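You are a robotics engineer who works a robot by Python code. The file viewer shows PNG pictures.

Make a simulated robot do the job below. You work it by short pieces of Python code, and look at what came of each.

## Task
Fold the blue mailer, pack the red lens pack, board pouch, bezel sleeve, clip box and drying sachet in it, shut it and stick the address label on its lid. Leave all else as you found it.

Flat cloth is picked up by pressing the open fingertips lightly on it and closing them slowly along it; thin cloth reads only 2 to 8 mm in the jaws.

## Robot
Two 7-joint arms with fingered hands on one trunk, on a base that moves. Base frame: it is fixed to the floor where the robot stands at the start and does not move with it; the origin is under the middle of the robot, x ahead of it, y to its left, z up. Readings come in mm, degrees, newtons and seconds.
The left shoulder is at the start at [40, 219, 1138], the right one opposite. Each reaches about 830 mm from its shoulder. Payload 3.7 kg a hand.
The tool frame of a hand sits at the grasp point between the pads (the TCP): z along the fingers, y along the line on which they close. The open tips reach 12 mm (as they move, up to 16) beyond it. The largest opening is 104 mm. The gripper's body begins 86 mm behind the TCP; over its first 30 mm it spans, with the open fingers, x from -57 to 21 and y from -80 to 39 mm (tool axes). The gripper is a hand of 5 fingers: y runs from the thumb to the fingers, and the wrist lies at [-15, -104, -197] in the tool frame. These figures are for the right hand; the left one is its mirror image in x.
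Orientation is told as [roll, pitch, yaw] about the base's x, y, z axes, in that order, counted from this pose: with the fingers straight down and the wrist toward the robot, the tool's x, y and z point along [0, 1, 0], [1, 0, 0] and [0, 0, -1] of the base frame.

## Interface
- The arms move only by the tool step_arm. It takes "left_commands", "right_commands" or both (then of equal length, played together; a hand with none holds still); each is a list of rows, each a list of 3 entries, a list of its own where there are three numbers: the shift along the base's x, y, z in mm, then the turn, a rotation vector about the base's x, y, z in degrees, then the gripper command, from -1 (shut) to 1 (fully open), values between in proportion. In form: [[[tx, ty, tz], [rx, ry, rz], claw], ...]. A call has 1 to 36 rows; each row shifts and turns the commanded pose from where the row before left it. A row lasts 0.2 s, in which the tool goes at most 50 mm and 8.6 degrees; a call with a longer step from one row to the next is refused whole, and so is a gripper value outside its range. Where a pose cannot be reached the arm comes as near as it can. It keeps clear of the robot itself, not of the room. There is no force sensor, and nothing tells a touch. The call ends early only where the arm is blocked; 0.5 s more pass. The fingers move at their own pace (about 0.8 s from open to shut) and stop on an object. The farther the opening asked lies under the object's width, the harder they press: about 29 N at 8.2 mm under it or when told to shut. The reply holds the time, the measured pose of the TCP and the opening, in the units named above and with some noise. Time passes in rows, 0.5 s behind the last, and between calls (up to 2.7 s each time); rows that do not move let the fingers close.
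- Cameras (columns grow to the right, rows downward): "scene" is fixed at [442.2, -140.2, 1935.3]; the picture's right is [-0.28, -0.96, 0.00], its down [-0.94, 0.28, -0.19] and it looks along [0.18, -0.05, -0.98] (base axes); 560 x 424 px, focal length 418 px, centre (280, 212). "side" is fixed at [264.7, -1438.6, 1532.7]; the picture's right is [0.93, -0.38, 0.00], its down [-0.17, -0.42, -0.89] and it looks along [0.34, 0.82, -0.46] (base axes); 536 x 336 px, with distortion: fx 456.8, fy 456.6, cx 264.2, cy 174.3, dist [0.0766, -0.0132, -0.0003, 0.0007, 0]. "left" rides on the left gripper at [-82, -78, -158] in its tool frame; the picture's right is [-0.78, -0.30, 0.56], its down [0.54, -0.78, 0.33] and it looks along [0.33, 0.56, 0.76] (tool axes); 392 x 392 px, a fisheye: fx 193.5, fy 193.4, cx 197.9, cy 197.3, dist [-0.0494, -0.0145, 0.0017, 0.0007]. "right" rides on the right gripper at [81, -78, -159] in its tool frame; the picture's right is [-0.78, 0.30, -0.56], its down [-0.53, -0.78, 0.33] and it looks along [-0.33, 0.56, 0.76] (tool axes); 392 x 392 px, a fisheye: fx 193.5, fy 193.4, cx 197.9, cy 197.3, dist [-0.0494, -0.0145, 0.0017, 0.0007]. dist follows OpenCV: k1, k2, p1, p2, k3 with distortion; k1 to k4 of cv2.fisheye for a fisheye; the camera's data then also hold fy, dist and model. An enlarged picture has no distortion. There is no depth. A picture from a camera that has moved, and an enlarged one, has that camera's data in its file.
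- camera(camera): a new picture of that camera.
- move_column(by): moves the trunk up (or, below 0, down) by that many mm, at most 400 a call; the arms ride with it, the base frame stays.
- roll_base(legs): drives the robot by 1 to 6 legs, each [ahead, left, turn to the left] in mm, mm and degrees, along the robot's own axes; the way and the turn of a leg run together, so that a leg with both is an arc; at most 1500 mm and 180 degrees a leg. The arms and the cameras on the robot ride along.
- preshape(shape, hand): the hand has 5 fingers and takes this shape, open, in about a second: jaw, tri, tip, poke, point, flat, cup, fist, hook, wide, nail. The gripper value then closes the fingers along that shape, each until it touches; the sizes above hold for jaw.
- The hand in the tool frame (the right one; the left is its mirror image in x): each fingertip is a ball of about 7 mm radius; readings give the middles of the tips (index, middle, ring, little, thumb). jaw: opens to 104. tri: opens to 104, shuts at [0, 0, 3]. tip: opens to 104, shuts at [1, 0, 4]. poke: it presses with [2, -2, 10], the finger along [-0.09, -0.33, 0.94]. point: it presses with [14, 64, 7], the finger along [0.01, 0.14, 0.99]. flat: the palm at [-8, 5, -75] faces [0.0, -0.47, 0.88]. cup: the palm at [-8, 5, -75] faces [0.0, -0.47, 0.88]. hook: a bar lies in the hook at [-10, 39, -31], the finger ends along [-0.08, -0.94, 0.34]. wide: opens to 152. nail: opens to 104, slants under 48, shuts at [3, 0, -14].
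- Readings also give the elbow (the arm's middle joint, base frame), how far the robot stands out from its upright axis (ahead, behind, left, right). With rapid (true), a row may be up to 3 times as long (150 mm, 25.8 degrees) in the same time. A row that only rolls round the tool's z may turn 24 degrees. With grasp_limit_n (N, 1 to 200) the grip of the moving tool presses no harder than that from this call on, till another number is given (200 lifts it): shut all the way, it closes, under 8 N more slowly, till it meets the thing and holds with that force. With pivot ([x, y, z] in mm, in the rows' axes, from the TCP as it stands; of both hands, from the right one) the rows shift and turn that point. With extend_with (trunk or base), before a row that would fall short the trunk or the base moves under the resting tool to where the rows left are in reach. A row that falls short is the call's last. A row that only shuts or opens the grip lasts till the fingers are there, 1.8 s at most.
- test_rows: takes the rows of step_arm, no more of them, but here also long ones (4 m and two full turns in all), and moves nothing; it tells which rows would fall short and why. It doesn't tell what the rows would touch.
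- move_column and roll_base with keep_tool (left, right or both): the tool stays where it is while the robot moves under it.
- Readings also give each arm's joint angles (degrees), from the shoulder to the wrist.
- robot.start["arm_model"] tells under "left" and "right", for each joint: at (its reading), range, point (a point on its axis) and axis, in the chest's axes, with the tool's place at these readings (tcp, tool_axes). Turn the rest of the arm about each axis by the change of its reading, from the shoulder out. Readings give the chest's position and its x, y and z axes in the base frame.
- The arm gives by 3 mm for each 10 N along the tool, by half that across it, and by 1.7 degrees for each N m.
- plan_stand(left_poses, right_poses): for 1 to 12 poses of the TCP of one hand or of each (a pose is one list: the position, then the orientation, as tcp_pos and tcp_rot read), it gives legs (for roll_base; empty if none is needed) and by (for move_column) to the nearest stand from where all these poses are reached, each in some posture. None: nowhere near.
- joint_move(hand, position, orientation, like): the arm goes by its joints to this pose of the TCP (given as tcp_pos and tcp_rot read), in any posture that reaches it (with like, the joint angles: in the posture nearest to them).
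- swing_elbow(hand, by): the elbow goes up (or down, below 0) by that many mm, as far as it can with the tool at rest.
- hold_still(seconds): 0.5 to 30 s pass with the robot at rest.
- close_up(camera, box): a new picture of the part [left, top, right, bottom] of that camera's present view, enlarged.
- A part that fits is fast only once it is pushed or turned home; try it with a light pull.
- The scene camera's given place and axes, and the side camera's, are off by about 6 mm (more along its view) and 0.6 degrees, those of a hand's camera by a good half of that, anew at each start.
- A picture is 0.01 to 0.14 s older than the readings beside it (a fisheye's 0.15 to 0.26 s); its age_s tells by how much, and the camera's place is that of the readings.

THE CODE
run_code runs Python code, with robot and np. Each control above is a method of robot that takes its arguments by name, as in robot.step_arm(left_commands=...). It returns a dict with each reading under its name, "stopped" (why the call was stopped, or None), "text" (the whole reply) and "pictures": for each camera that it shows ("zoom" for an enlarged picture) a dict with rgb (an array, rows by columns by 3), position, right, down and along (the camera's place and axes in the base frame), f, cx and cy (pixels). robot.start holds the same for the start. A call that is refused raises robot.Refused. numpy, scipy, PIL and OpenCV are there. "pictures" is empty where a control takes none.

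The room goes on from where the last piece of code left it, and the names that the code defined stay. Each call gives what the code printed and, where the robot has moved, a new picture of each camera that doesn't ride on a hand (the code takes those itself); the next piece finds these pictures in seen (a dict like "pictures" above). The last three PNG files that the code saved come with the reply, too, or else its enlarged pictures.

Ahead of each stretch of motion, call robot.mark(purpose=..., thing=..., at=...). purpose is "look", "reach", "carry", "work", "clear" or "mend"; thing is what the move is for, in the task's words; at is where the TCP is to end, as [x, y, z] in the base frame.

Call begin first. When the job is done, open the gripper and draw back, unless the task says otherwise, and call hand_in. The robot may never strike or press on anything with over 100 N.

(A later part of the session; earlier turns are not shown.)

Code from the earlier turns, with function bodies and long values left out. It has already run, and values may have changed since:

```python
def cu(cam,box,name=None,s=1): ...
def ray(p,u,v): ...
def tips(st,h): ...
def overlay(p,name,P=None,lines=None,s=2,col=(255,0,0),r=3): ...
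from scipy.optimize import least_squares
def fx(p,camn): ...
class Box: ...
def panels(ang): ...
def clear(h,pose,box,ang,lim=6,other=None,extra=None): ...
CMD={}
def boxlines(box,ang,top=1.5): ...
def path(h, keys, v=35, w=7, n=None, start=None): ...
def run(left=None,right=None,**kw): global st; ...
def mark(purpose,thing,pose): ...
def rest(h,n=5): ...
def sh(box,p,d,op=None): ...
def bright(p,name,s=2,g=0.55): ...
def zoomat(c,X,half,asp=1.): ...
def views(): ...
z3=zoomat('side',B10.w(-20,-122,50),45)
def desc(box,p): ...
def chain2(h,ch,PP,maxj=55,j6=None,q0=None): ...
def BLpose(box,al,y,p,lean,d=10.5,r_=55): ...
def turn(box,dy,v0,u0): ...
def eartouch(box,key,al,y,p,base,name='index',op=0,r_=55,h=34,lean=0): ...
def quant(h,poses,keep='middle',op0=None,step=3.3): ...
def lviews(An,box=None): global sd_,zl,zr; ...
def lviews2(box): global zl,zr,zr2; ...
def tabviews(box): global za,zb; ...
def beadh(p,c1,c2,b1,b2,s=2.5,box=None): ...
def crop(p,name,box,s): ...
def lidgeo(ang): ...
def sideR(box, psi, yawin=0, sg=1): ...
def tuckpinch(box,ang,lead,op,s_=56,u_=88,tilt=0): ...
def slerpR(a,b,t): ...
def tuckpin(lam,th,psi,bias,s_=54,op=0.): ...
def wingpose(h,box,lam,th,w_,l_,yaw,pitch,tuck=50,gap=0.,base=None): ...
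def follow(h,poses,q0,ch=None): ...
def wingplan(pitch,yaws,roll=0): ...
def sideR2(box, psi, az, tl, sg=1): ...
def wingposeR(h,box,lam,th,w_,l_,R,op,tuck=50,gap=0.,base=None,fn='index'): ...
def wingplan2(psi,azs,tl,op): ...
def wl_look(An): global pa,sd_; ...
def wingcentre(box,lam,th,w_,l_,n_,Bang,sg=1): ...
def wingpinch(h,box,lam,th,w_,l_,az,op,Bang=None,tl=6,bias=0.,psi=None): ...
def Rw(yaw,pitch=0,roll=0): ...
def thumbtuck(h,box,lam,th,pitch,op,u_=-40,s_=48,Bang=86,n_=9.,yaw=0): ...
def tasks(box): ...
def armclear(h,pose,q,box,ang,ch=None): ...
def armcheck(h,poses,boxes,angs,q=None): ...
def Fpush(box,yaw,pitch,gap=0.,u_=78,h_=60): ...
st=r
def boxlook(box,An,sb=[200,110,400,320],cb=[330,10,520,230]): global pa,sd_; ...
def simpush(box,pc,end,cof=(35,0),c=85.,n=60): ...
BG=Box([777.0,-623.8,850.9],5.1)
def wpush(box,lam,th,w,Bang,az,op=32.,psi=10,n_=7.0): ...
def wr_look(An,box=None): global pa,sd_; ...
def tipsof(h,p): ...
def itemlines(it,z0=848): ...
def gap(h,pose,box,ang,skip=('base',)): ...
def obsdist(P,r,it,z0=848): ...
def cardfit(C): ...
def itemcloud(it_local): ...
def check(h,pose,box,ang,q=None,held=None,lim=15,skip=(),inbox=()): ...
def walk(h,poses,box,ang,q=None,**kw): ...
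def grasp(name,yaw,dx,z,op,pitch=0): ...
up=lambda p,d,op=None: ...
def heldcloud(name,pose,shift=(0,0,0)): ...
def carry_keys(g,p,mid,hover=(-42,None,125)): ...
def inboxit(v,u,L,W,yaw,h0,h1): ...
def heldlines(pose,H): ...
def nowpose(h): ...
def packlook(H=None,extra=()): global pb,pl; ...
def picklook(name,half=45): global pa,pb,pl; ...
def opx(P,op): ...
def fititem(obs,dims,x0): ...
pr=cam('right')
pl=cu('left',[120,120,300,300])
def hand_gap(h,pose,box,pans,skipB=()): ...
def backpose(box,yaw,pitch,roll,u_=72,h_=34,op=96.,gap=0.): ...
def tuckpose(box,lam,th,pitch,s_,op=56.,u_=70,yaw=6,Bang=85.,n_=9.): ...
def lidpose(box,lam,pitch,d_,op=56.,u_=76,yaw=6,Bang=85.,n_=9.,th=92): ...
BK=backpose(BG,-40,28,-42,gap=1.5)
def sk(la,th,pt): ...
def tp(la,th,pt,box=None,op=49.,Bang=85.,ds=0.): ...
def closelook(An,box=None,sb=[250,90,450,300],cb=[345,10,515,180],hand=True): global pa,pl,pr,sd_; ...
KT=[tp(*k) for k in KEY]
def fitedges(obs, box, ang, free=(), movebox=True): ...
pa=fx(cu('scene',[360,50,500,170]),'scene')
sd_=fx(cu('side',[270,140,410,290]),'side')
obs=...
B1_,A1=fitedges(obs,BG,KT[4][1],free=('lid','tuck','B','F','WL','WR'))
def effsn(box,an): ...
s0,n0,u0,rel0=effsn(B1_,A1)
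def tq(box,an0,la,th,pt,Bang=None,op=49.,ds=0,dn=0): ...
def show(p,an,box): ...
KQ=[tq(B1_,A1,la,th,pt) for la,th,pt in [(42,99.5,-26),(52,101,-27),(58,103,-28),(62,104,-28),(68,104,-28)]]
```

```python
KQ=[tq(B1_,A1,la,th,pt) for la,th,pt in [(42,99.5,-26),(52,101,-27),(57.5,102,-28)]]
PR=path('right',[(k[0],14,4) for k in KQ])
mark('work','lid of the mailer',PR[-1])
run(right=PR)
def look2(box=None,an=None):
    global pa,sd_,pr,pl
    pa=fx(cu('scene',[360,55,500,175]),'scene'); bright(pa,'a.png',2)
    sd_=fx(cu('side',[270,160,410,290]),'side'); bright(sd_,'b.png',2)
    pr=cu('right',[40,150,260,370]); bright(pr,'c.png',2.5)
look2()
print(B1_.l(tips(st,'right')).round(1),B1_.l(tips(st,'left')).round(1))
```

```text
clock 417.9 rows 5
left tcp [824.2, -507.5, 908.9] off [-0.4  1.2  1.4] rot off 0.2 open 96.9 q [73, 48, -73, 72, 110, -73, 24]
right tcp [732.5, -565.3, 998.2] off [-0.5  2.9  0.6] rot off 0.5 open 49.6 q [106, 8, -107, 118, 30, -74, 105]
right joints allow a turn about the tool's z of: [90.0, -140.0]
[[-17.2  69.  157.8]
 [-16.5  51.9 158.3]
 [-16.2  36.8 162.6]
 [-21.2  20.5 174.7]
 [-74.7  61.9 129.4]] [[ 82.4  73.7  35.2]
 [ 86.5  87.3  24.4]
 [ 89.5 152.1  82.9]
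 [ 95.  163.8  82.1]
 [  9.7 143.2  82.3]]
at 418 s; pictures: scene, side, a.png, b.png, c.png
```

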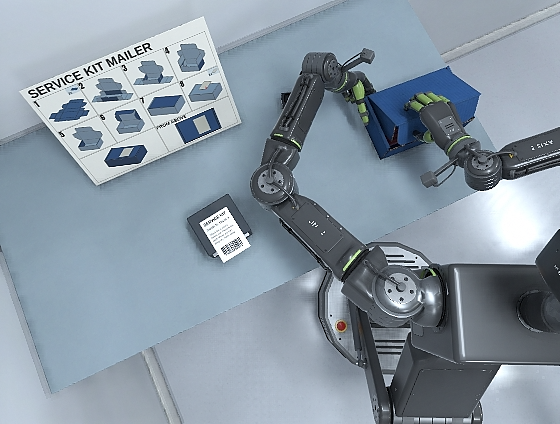

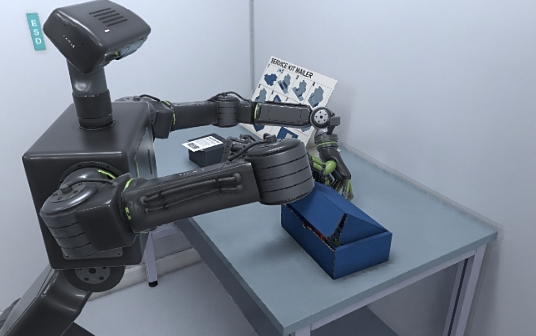

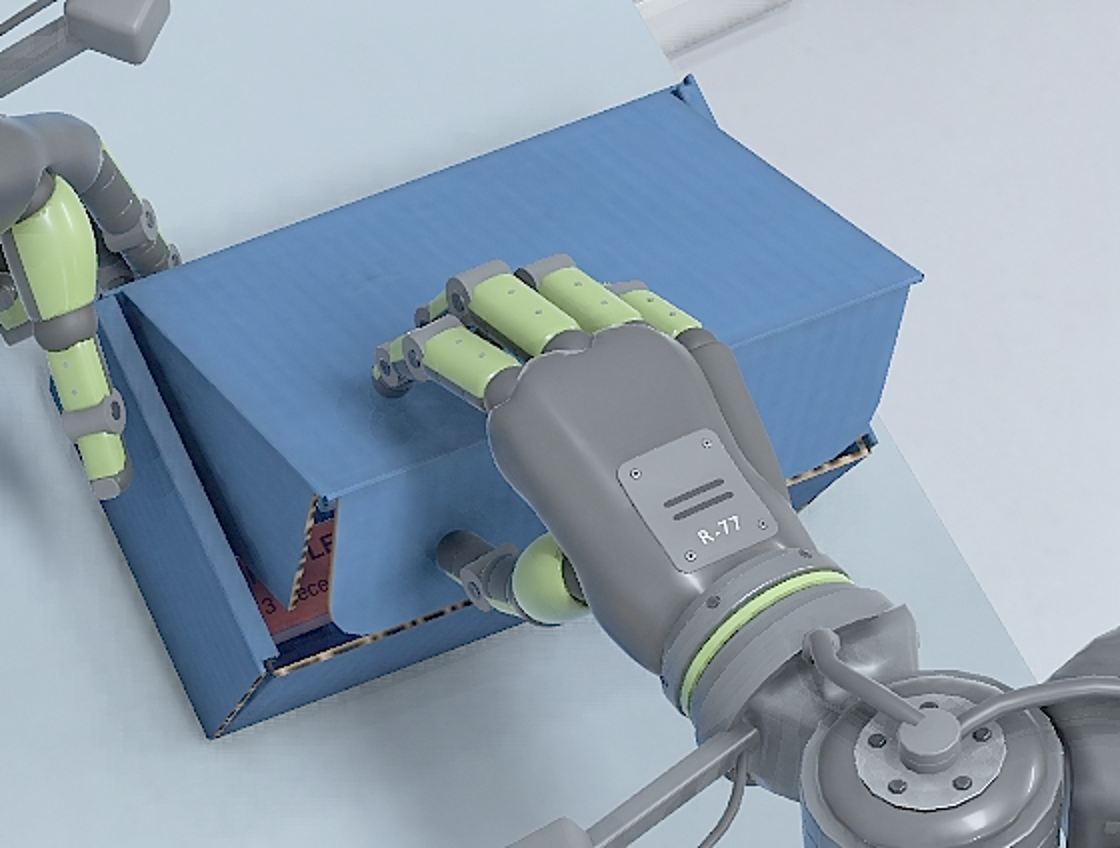

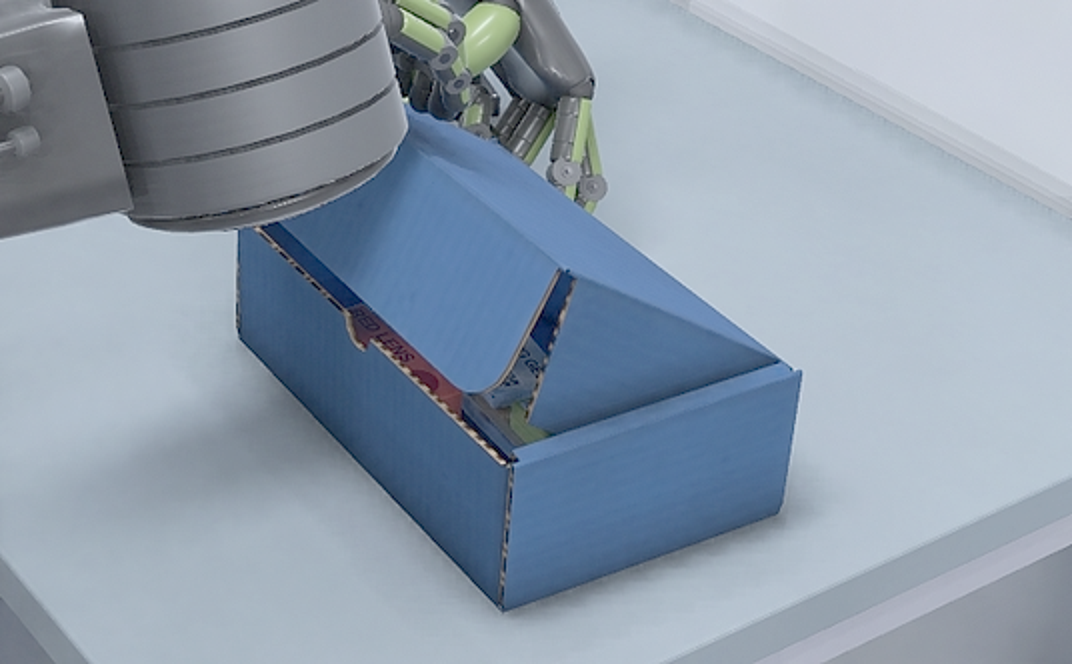

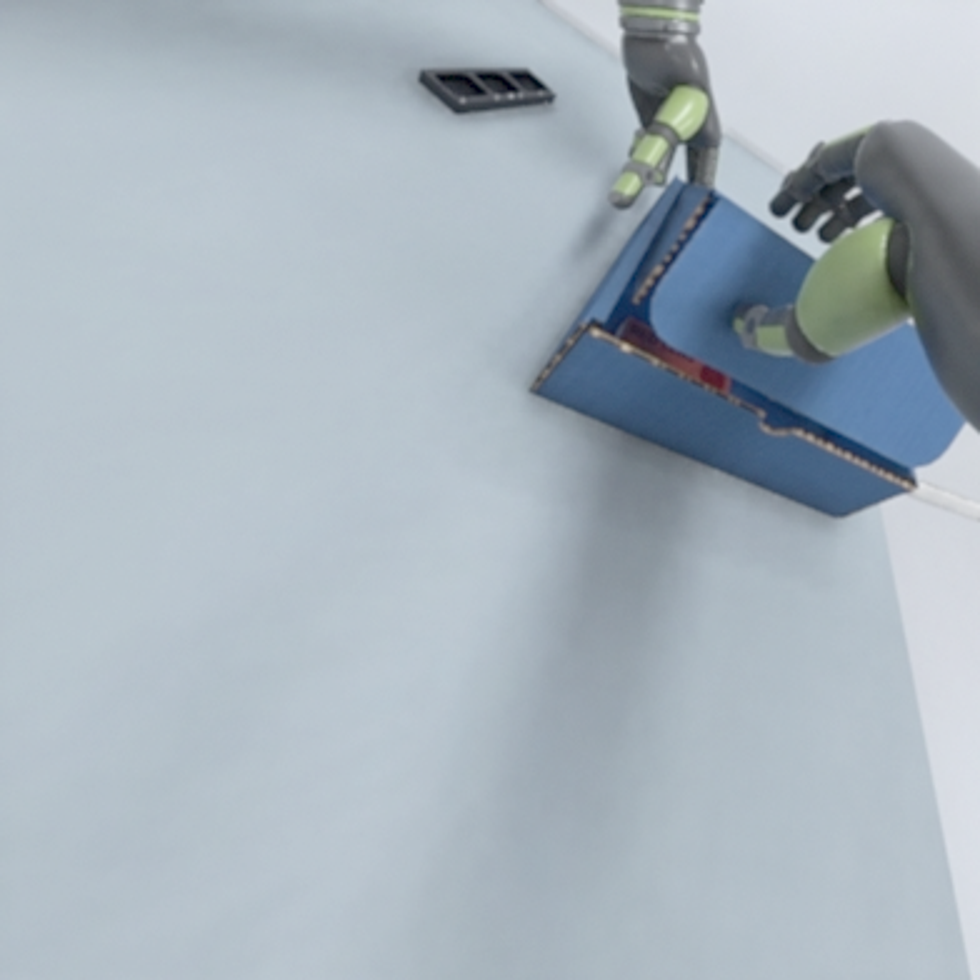

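```python
obs=[(pa,922,276,'lid',3),(pa,322,501,'lid',2),(pa,273,672,'F',2),(pa,868,451,'F',3),(pa,215,738,'base',3),(pa,690,78,'B',3),(pa,103,296,'B',2),(pa,292,609,'WL',5),
 (pa,380,629,'tuck',4,5),(pa,440,606,'tuck',4,5),(pa,330,652,'F',2,3),(pa,830,465,'F',2,3),
 (sd_,567,271,'lid',3),(sd_,507,463,'F',3),(sd_,503,609,'base',0),(sd_,530,419,'WR',5),(sd_,300,243,'tuck',4,5),(sd_,440,371,'tuck',4,5),(sd_,785,365,'B',3),(sd_,280,252,'F',2,3),(sd_,450,412,'F',2,3),(sd_,238,335,'base',3)]
B2_,A2=fitedges(obs,B1_,dict(KQ[-1][1],WL=94,WR=94),free=('lid','tuck','B','F','WL','WR'))
z=zoomat('side',B2_.w(-78,-90,85),18); overlay(z,'a.png',lines=boxlines(B2_,A2,0),s=2)
z2=zoomat('scene',B2_.w(-78,90,85),16); overlay(z2,'b.png',lines=boxlines(B2_,A2,0),s=2)
pl=cu('left',[190,150,370,330]); bright(pl,'c.png',2.5)
```

```text
fit [784.4, -622.4, 4.2, 55.3, 96.9, 90.9, 88.3, 94.3, 93.3] res [0.2, 0.7, 0.3, 0.1, -0.4, 0.8, 0.1, -0.3, -2.3, 0.7, -1.5, 1.9, -1.0, 0.5, -0.3, -1.1, 0.2, 0.3, 0.1, -0.2, 0.6, -0.0, -0.2, 1.0, 0.3, 1.4, -0.7, 0.7, -1.0, -0.3, 3.1, 2.6, -0.6, -0.1, 0.4, 1.1]
lam 56.2 tuck 96.9 tip [-82.7  95.9] thumb s,n 40.1 9.3 index d,n 27.5 14.5 shift [7.5 0.7 0. ]
at 418 s; pictures: a.png, b.png, c.png
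```

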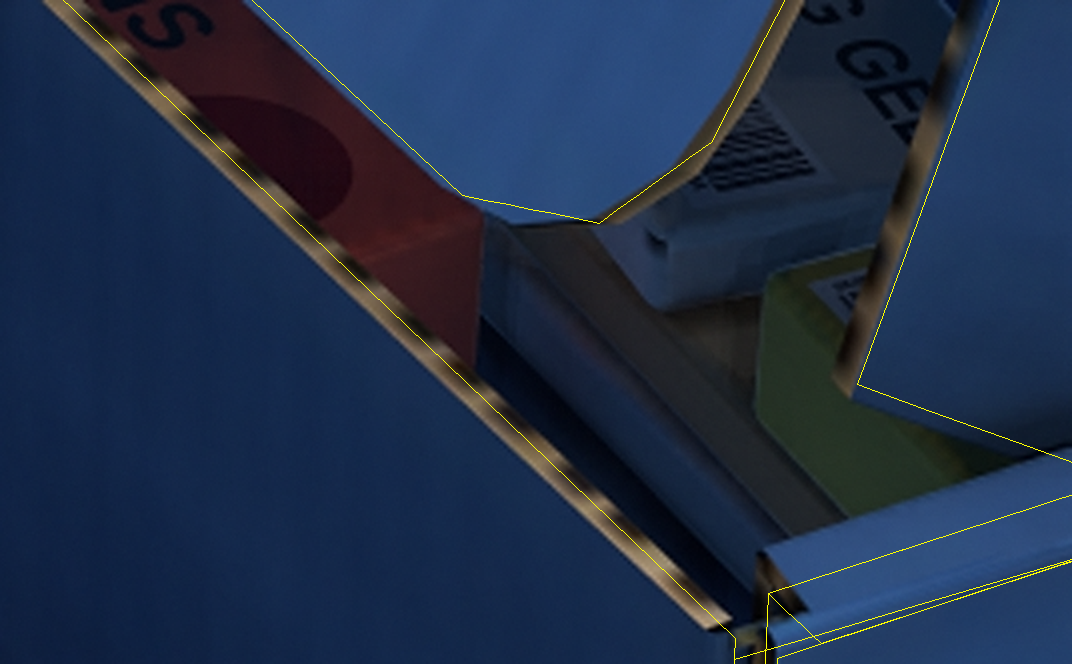

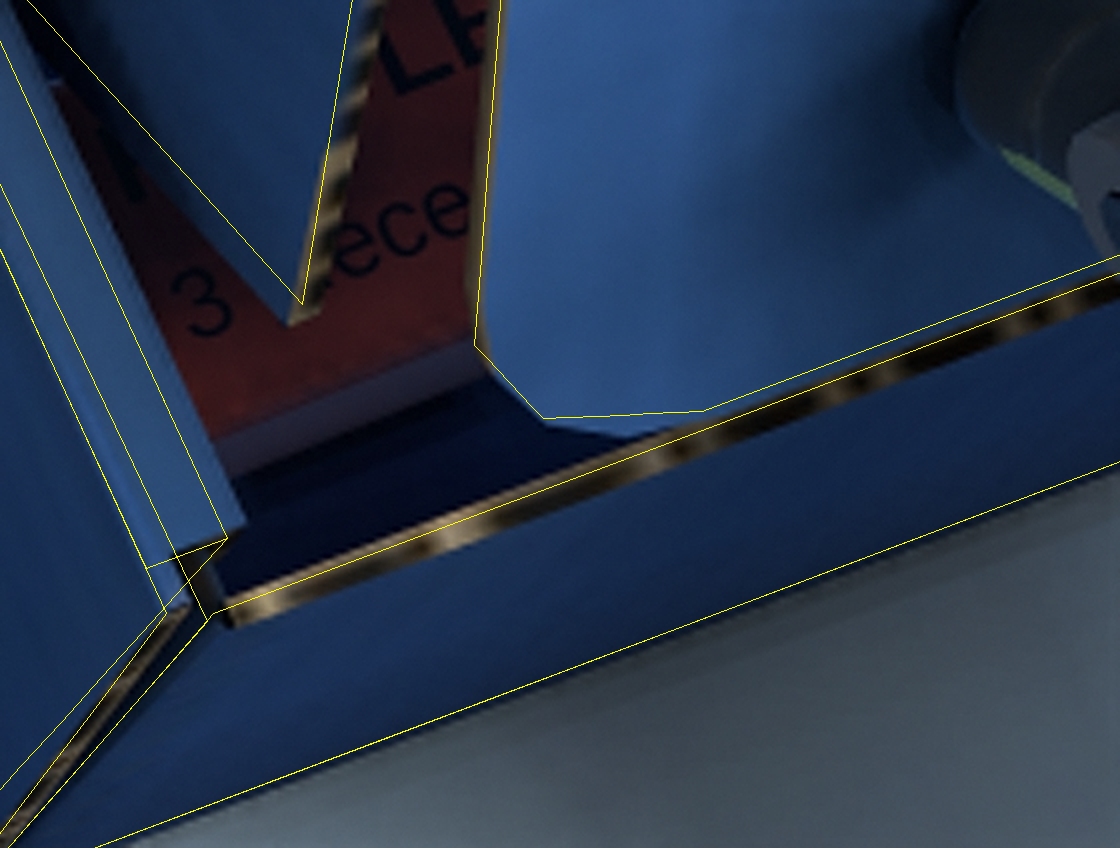

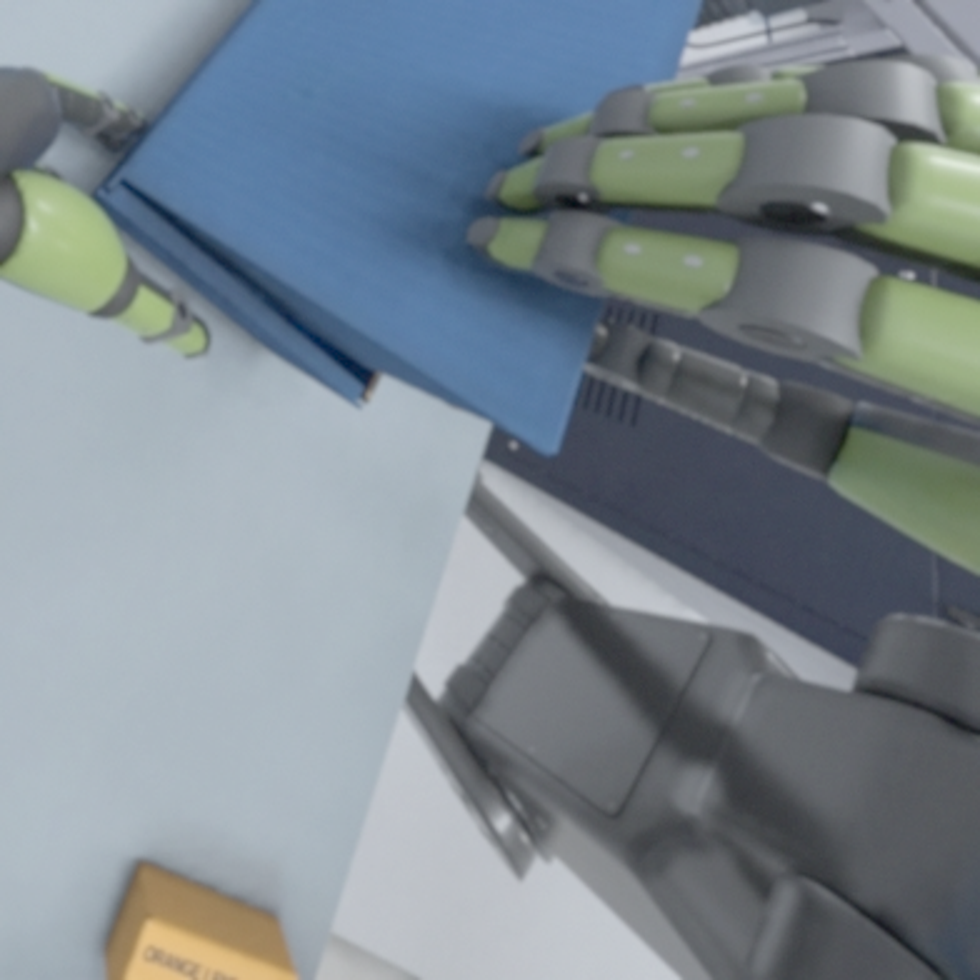

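```python
A2['tuck']=97.5
s0,n0,u0,rel0=effsn(B2_,A2); print(s0,n0,u0,rel0)
KQ=[tq(B2_,A2,la,th,pt) for la,th,pt in [(58,101,-28),(60.2,104.3,-28)]]
for p,an in KQ: show(p,an,B2_); print(B2_.l(p[0])-B2_.l(CMD['right'][0]))
PR=[k[0] for k in KQ]
mark('work','lid of the mailer',PR[-1])
run(right=PR)
An=KQ[-1][1]
def edgelook(box,An):
    global z,z2,z3
    z=zoomat('side',box.w(-78,-90,85),18); overlay(z,'a.png',lines=boxlines(box,An,0),s=2)
    z2=zoomat('scene',box.w(-78,90,85),16); overlay(z2,'b.png',lines=boxlines(box,An,0),s=2)
    z3=zoomat('scene',box.w(-78,-90,85),16); overlay(z3,'c.png',lines=boxlines(box,An,0),s=2)
edgelook(B2_,An)
```

```text
39.074114950100046 8.043717552319952 56.43758857256724 125.6989257215499
58 101 tip [-78.4  88.9] thumb [-74.  56. 124.] s 38.0 index d,n 32.0 15.0 ['lid:index 6', 'tuck:thumb -1']
[ 0.7 -0.2 -5.5]
60 104 tip [-74.8  81.7] thumb [-73.  56. 118.] s 38.0 index d,n 36.0 14.0 ['lid:index 5', 'tuck:thumb -1']
[  1.1  -0.2 -11.7]
clock 418.8 rows 2
left tcp [824.2, -507.4, 908.9] off [-0.4  1.3  1.4] rot off 0.2 open 93.2 q [74, 48, -73, 73, 110, -73, 24]
right tcp [735.4, -566.4, 986.0] off [1.2 1.9 0.1] rot off 0.4 open 49.7 q [105, 7, -108, 117, 28, -74, 105]
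right joints allow a turn about the tool's z of: [90.0, -140.0]
at 419 s; pictures: scene, side, a.png, b.png, c.png
```

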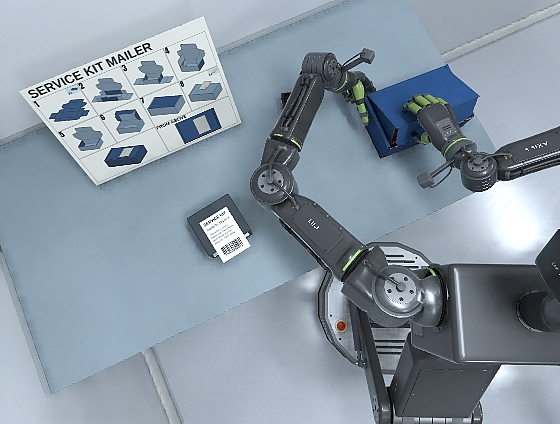

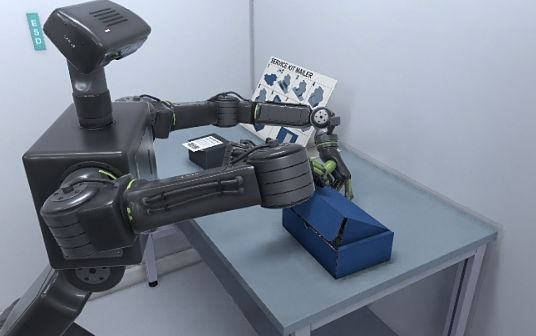

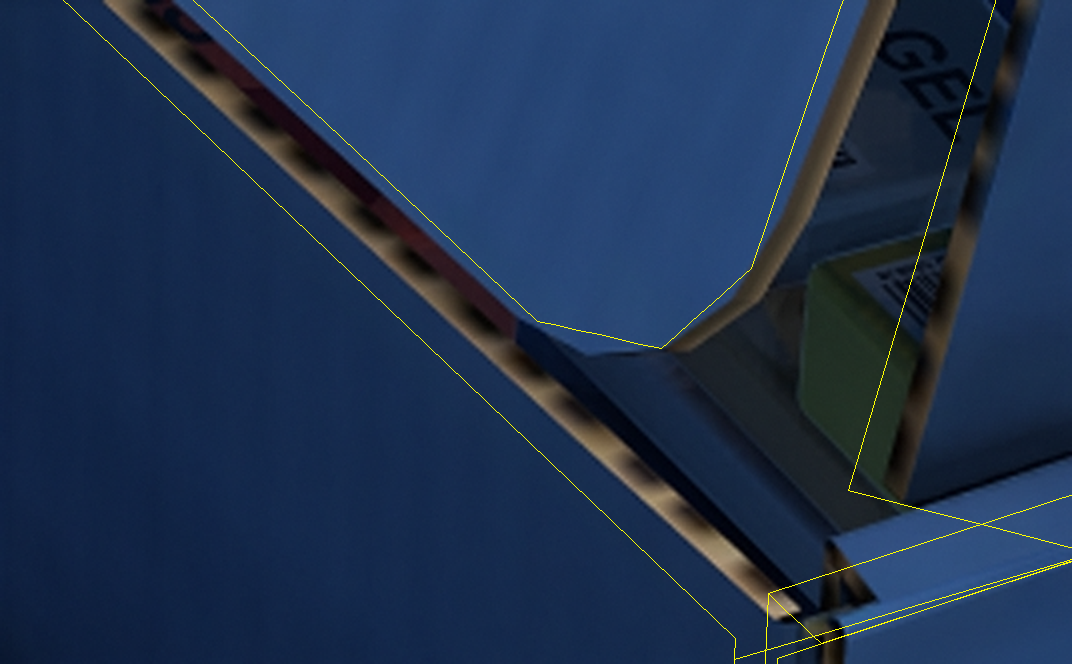

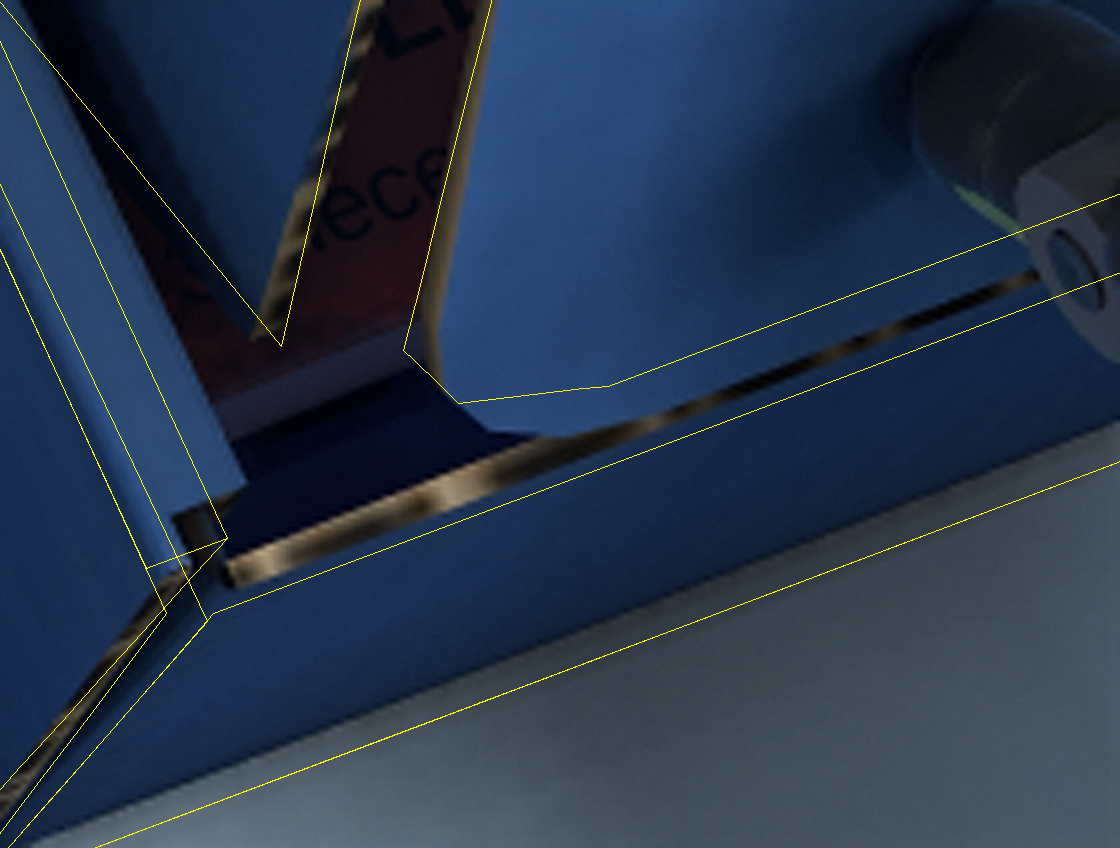

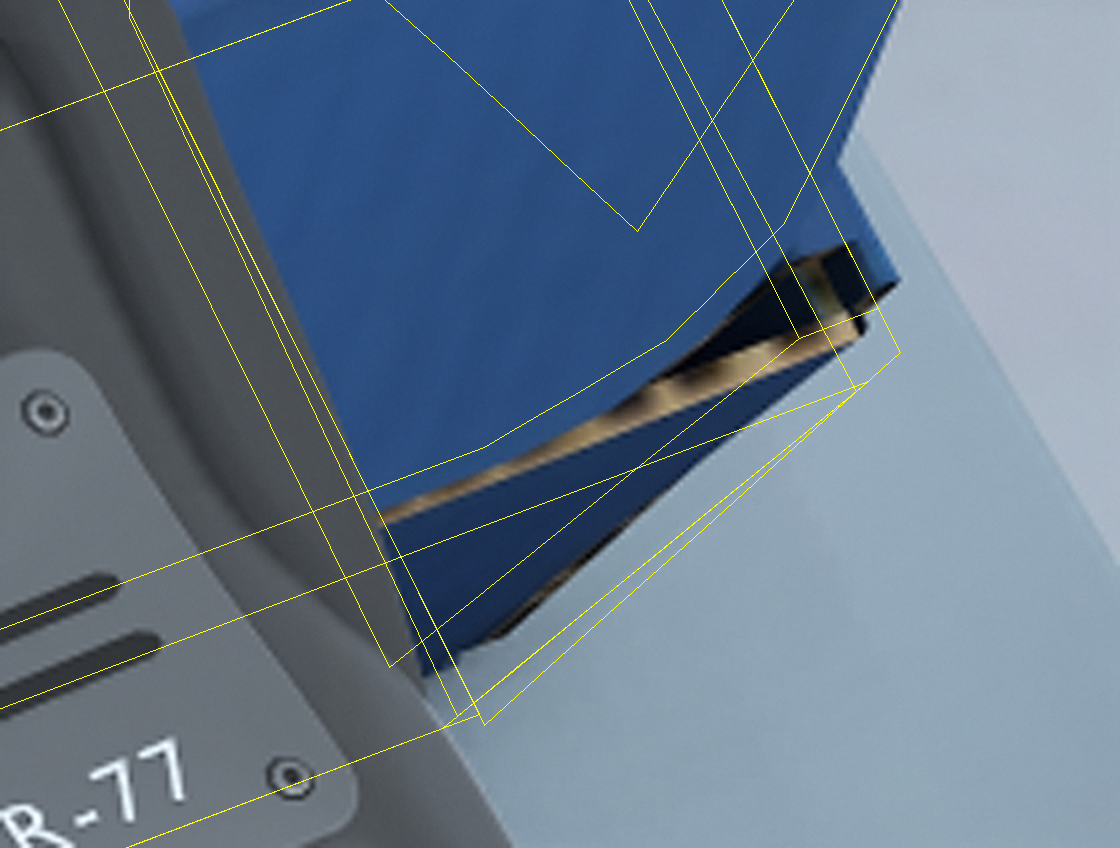

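```python
print(np.array(st['left_fingertips'])); print(BG.l(tips(st,'left')).round(1)); rest('left'); rest('right')
pa=fx(cu('scene',[360,55,500,175]),'scene'); bright(pa,'a.png',2)
sd_=fx(cu('side',[270,160,410,290]),'side'); bright(sd_,'b.png',2)
pl=cu('left',[150,160,240,250]); bright(pl,'c.png',2.5)
```

```text
[[ -7.9  57.6   2.2]
 [  8.9  54.7   4.1]
 [ 25.   -6.9 -55.7]
 [ 35.8  -9.3 -62.4]
 [  0.3 -56.2   2.7]]
[[ 93.   72.4  34.3]
 [ 93.7  86.4  24.4]
 [ 97.4 151.2  82.9]
 [102.9 162.8  82.1]
 [ 17.4 143.   82.3]]
left pos [ 824.6 -509.3  908.3] sd [0. 0. 0.] off [ 0.  -0.6  0.8] rot [-0.23, 0.26, 0.04]
right pos [ 734.7 -566.4  985.1] sd [0. 0. 0.] off [ 0.6  1.9 -0.8] rot [-0.2, 0.11, -0.27]
at 419 s; pictures: a.png, b.png, c.png
```

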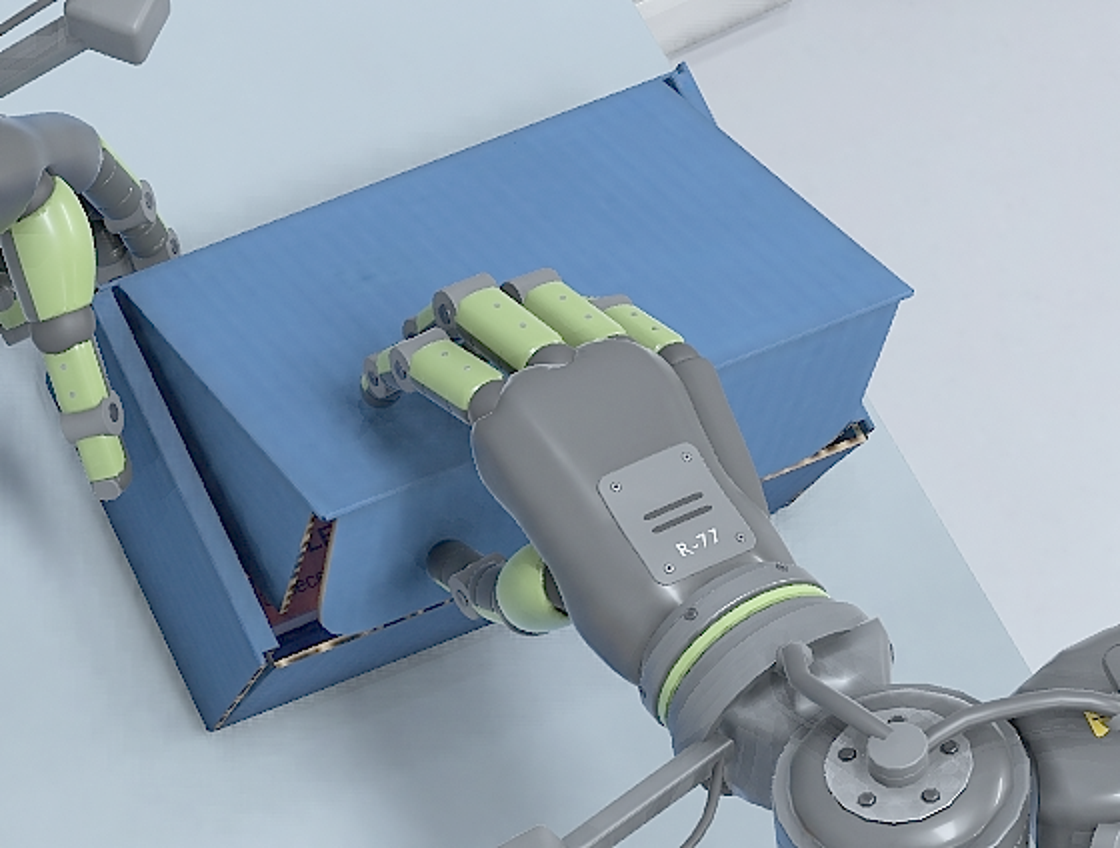

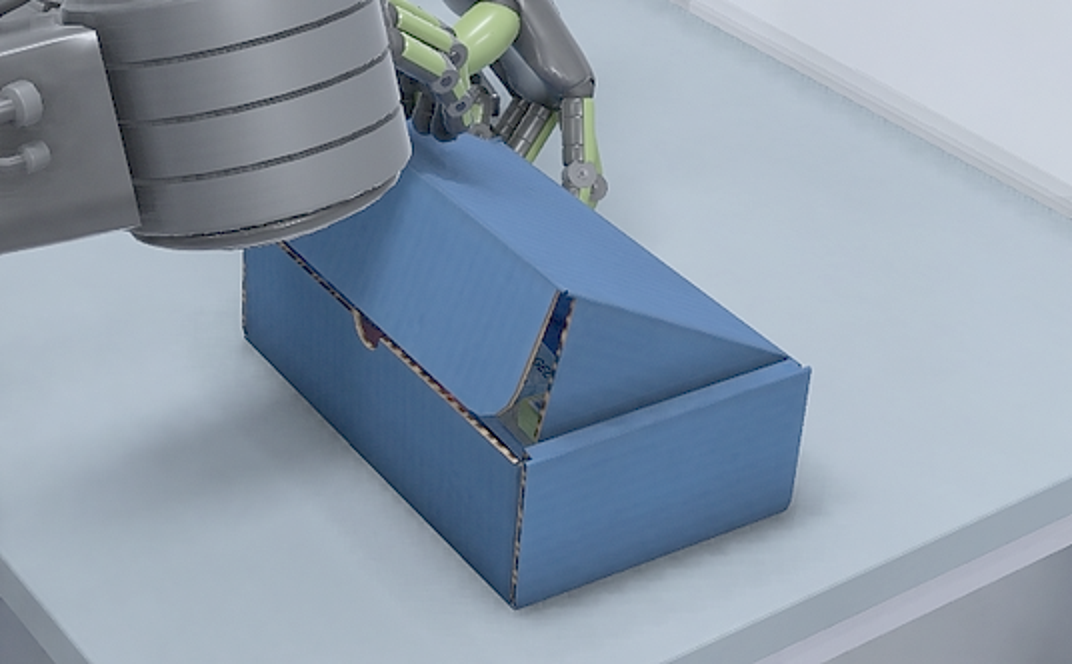

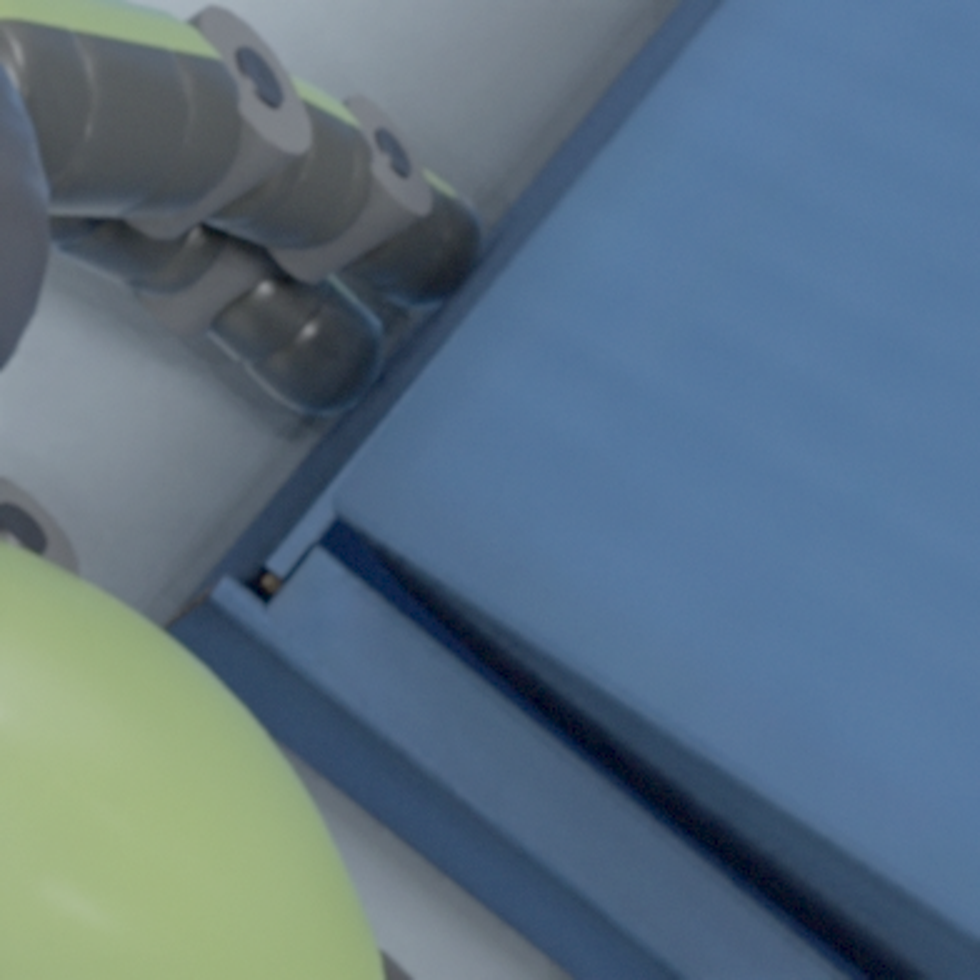

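```python
obs=[(pa,912,292,'lid',3),(pa,320,517,'lid',2),(pa,273,664,'F',2),(pa,863,435,'F',3),(pa,213,729,'base',3),(pa,682,68,'B',3),(pa,100,288,'B',2),
 (z2,900,322,'tuck',4,5),(z2,700,398,'tuck',4,5),(z2,300,553,'F',2,3),(z2,500,477,'F',2,3),(z3,400,500,'tuck',4,5),(z3,760,364,'F',2,3),
 (sd_,566,293,'lid',3),(sd_,519,462,'F',3),(sd_,514,607,'base',0),(sd_,795,361,'B',3),(sd_,245,333,'base',3),(z,300,100,'tuck',4,5),(z,480,268,'tuck',4,5),(z,300,168,'F',2,3),(z,600,440,'F',2,3)]
B3_,A3=fitedges(obs,B2_,dict(An,WL=94,WR=94),free=('lid','tuck','B','F'))
s0,n0,u0,rel0=effsn(B3_,A3); print(s0,n0,u0,rel0)
for la,th in [(60,102),(60.3,104),(61,104),(62,104),(66,104)]:
    p,an=tq(B3_,A3,la,th,-28); show(p,an,B3_); print('   ',B3_.l(p[0])-B3_.l(CMD['right'][0]))
Fp=panels(A3)['F'][2]; print('F top',Fp)
```

```text
fit [788.8, -622.6, 4.7, 59.5, 98.3, 90.9, 87.9] res [0.1, -0.2, 0.4, 0.4, -0.5, 0.7, 0.7, 0.6, -1.8, 0.8, -1.2, 1.2, -1.4, 0.7, -0.4, -0.3, -0.7, -0.8, 0.2, -0.5, 0.5, -0.6, -0.3, 0.8, 0.7, 1.3, 2.7, 2.9, 0.2, 1.9, 0.6, 0.4, -0.1, 0.2]
lam 60.4 tuck 98.3 tip [-82.   83.5] thumb s,n 39.8 6.8 index d,n 34.1 12.6 shift [11.9  0.1  0. ]
39.147129794004755 7.717078550767924 57.64814688126537 130.77083767689504
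60 102 tip [-77.6  83.1] thumb [-74.  58. 118.] s 39.0 index d,n 35.0 13.0 ['lid:index 5', 'tuck:thumb -2']
    [2.6 0.3 0.2]
60 104 tip [-75.2  81.5] thumb [-73.  58. 117.] s 38.0 index d,n 36.0 13.0 ['lid:index 5', 'tuck:thumb -2']
    [ 3.7  0.3 -0.9]
61 104 tip [-75.2  79.7] thumb [-74.  58. 115.] s 38.0 index d,n 37.0 13.0 ['lid:index 4', 'tuck:thumb -2']
    [ 3.2  0.3 -2.7]
62 104 tip [-75.3  77. ] thumb [-74.  58. 113.] s 38.0 index d,n 38.0 13.0 ['lid:index 4', 'tuck:thumb -2']
    [ 2.6  0.3 -5.2]
66 104 tip [-74.9  66.5] thumb [-76.  58. 103.] s 38.0 index d,n 41.0 10.0 ['lid:index 2', 'tuck:thumb -2']
    [  0.6   0.3 -15.3]
F top [-79.8 118.5  76.4]
at 419 s; pictures: none, as the robot has not moved
```

```python
p,An=tq(B3_,A3,60.3,104,-28)
BK2=sh(B3_,CMD['left'],(-1.5,0,0))
mark('work','lid of the mailer',p)
run(right=[p],left=[BK2])
edgelook(B3_,An); print(BG.l(tips(st,'left')).round(1)[:2],B3_.l(tips(st,'right')).round(1))
```

```text
clock 419.5 rows 1
left tcp [824.5, -507.1, 909.4] off [1.4 1.7 1.9] rot off 0.3 open 95.5 q [74, 48, -73, 73, 110, -72, 25]
right tcp [736.7, -565.1, 985.2] off [-1.1  2.6  0.2] rot off 0.6 open 49.6 q [104, 8, -108, 116, 28, -73, 105]
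left joints allow a turn about the tool's z of: [70.0, -100.0]
right joints allow a turn about the tool's z of: [100.0, -140.0]
[[92.5 72.5 35.6]
 [94.1 86.8 24.9]] [[-18.3  68.7 144.7]
 [-17.6  51.5 145.3]
 [-17.4  36.4 149.6]
 [-22.3  20.1 161.8]
 [-75.   60.4 116.2]]
at 419 s; pictures: scene, side, a.png, b.png, c.png
```

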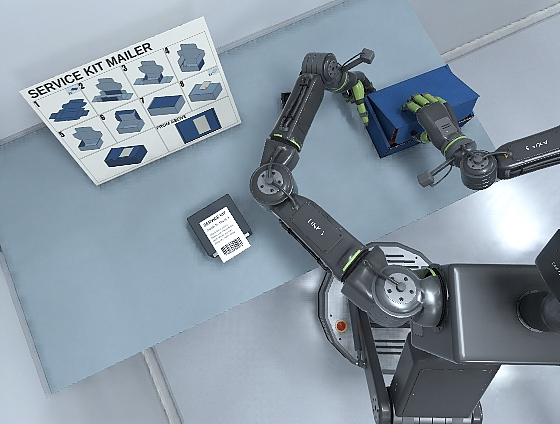

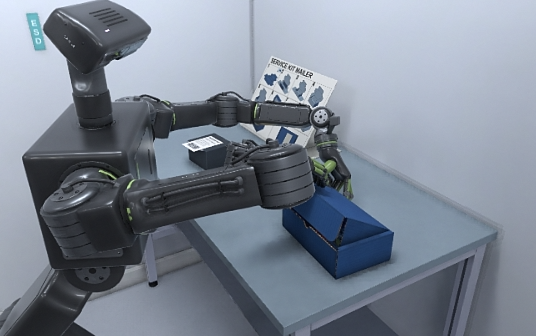

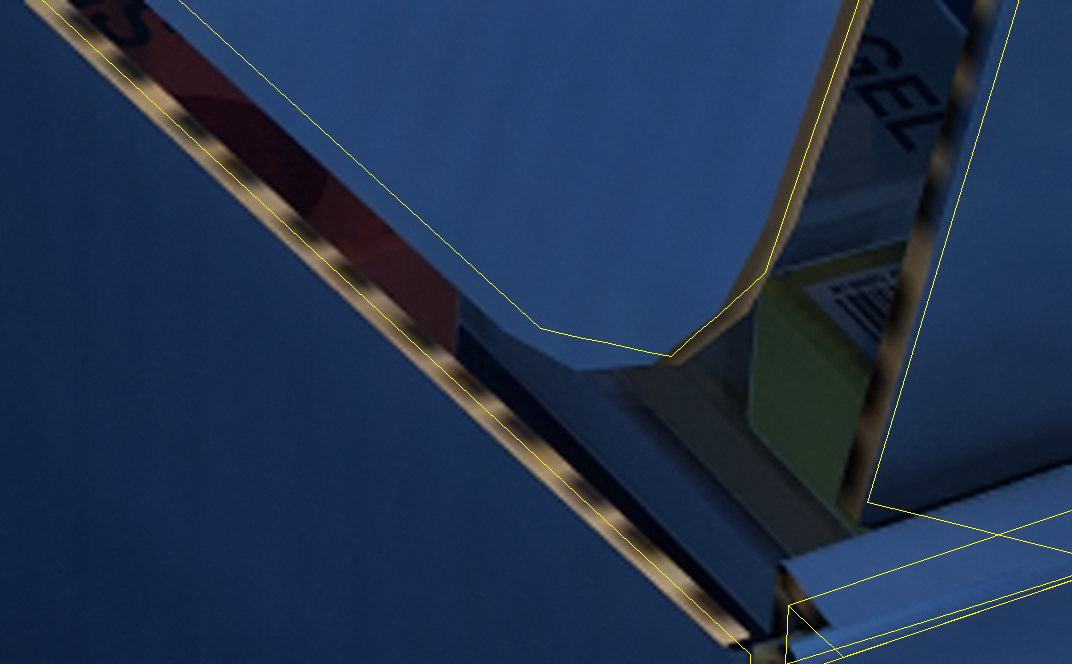

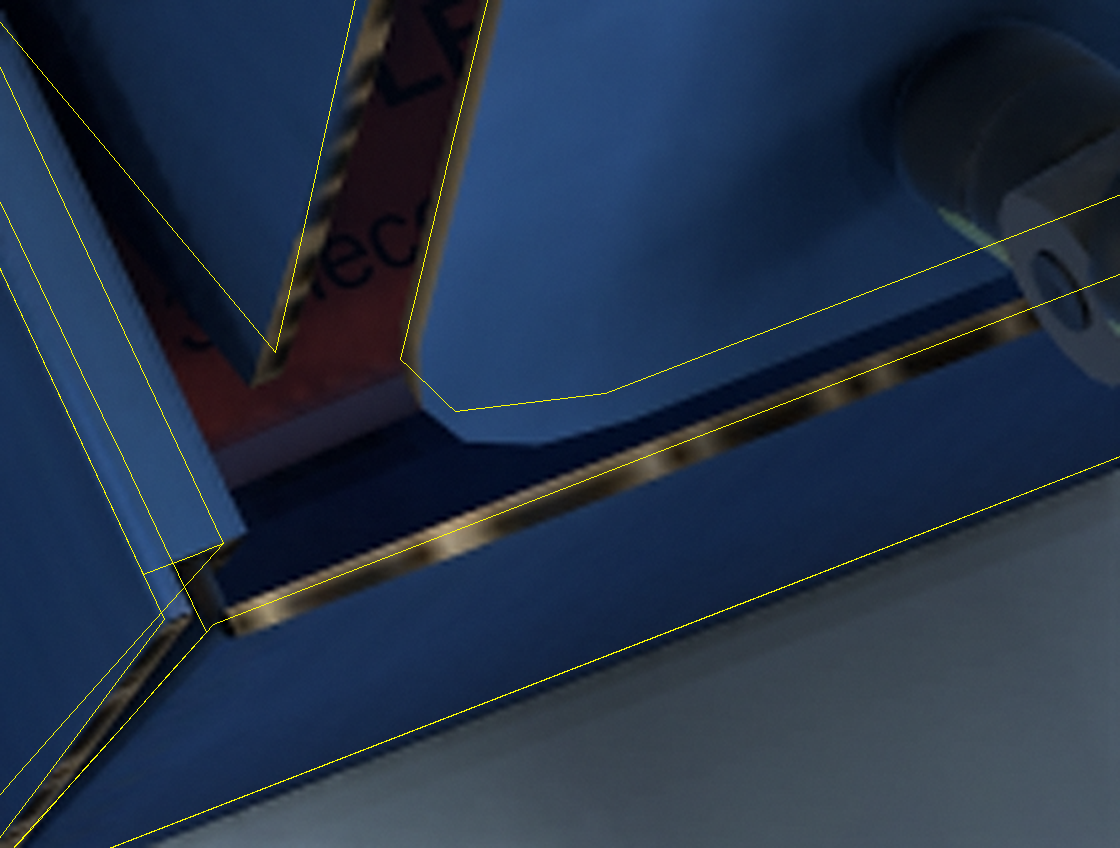

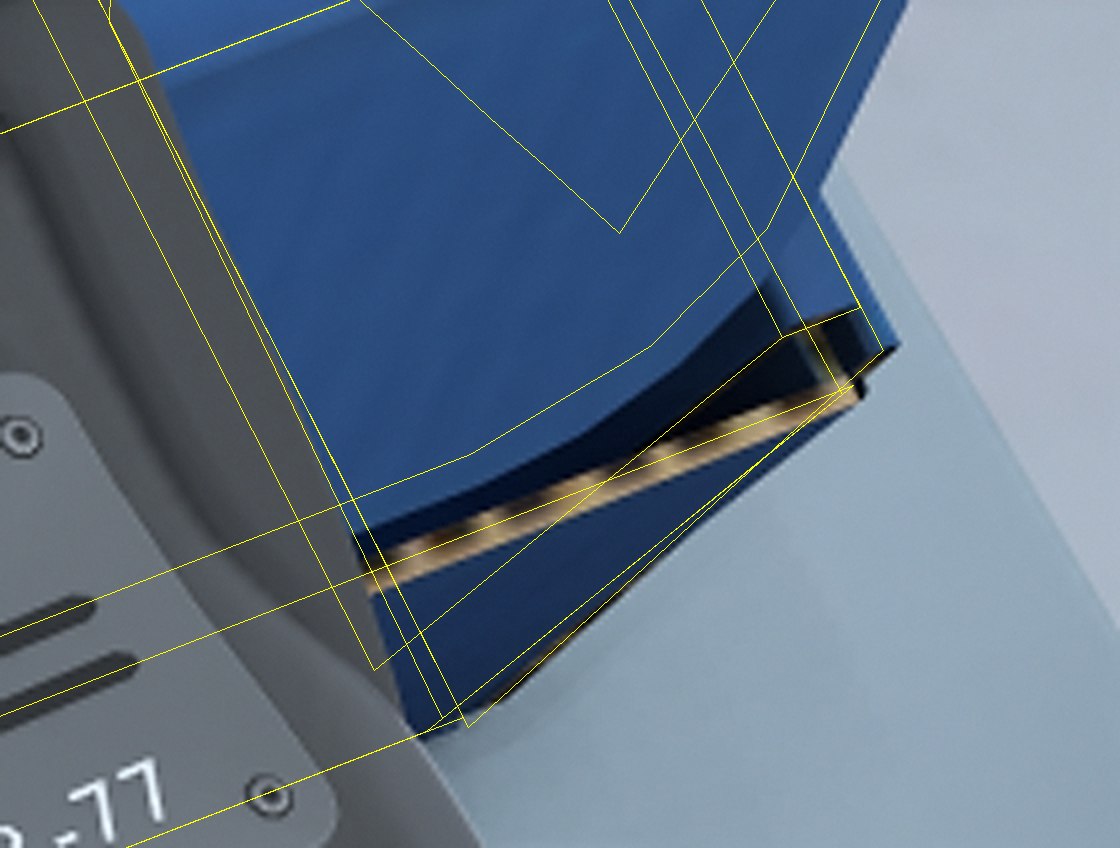

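```python
KQ=[tq(B3_,A3,la,th,pt) for la,th,pt in [(62,104.6,-28),(64.3,104.3,-28),(67,102.5,-28)]]
for p,an in KQ: show(p,an,B3_); print('   ',B3_.l(p[0])-B3_.l(CMD['right'][0]))
PR=[k[0] for k in KQ]
mark('work','lid of the mailer',PR[-1])
run(right=PR)
An=KQ[-1][1]
sd_=fx(cu('side',[270,160,410,290]),'side'); overlay(sd_,'a.png',lines=boxlines(B3_,An,0),s=2)
pa=fx(cu('scene',[360,55,500,175]),'scene'); overlay(pa,'b.png',lines=boxlines(B3_,An,0),s=2)
z=zoomat('side',B3_.w(-78,-90,85),18); bright(z,'c.png',2)
print(BG.l(tips(st,'left')).round(1)[:2],B3_.l(tips(st,'right')).round(1))
```

```text
62 105 tip [-74.5  76.9] thumb [-74.  58. 113.] s 38.0 index d,n 38.0 13.0 ['lid:index 4', 'tuck:thumb -2']
    [-0.7  0.  -4.3]
64 104 tip [-74.8  70.9] thumb [-75.  58. 107.] s 38.0 index d,n 40.0 11.0 ['lid:index 3', 'tuck:thumb -2']
    [ -2.1  -0.  -10.1]
67 102 tip [-76.6  64.2] thumb [-78.  58. 100.] s 38.0 index d,n 41.0 10.0 ['lid:index 1', 'tuck:thumb -2']
    [ -4.5  -0.  -16.7]
clock 420.6 rows 3
left tcp [825.9, -507.7, 909.2] off [2.8 1.1 1.7] rot off 0.5 open 96.2 q [74, 48, -73, 73, 110, -72, 25]
right tcp [732.5, -566.0, 968.9] off [-0.9  2.1  0.6] rot off 0.5 open 47.9 q [102, 7, -109, 117, 25, -74, 106]
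right joints allow a turn about the tool's z of: [90.0, -150.0]
[[92.6 71.6 34.6]
 [95.6 86.2 24.8]] [[-22.6  68.1 128.5]
 [-21.9  51.  129. ]
 [-21.7  35.9 133.3]
 [-26.6  19.6 145.4]
 [-78.6  59.7 100.1]]
at 421 s; pictures: scene, side, a.png, b.png, c.png
```

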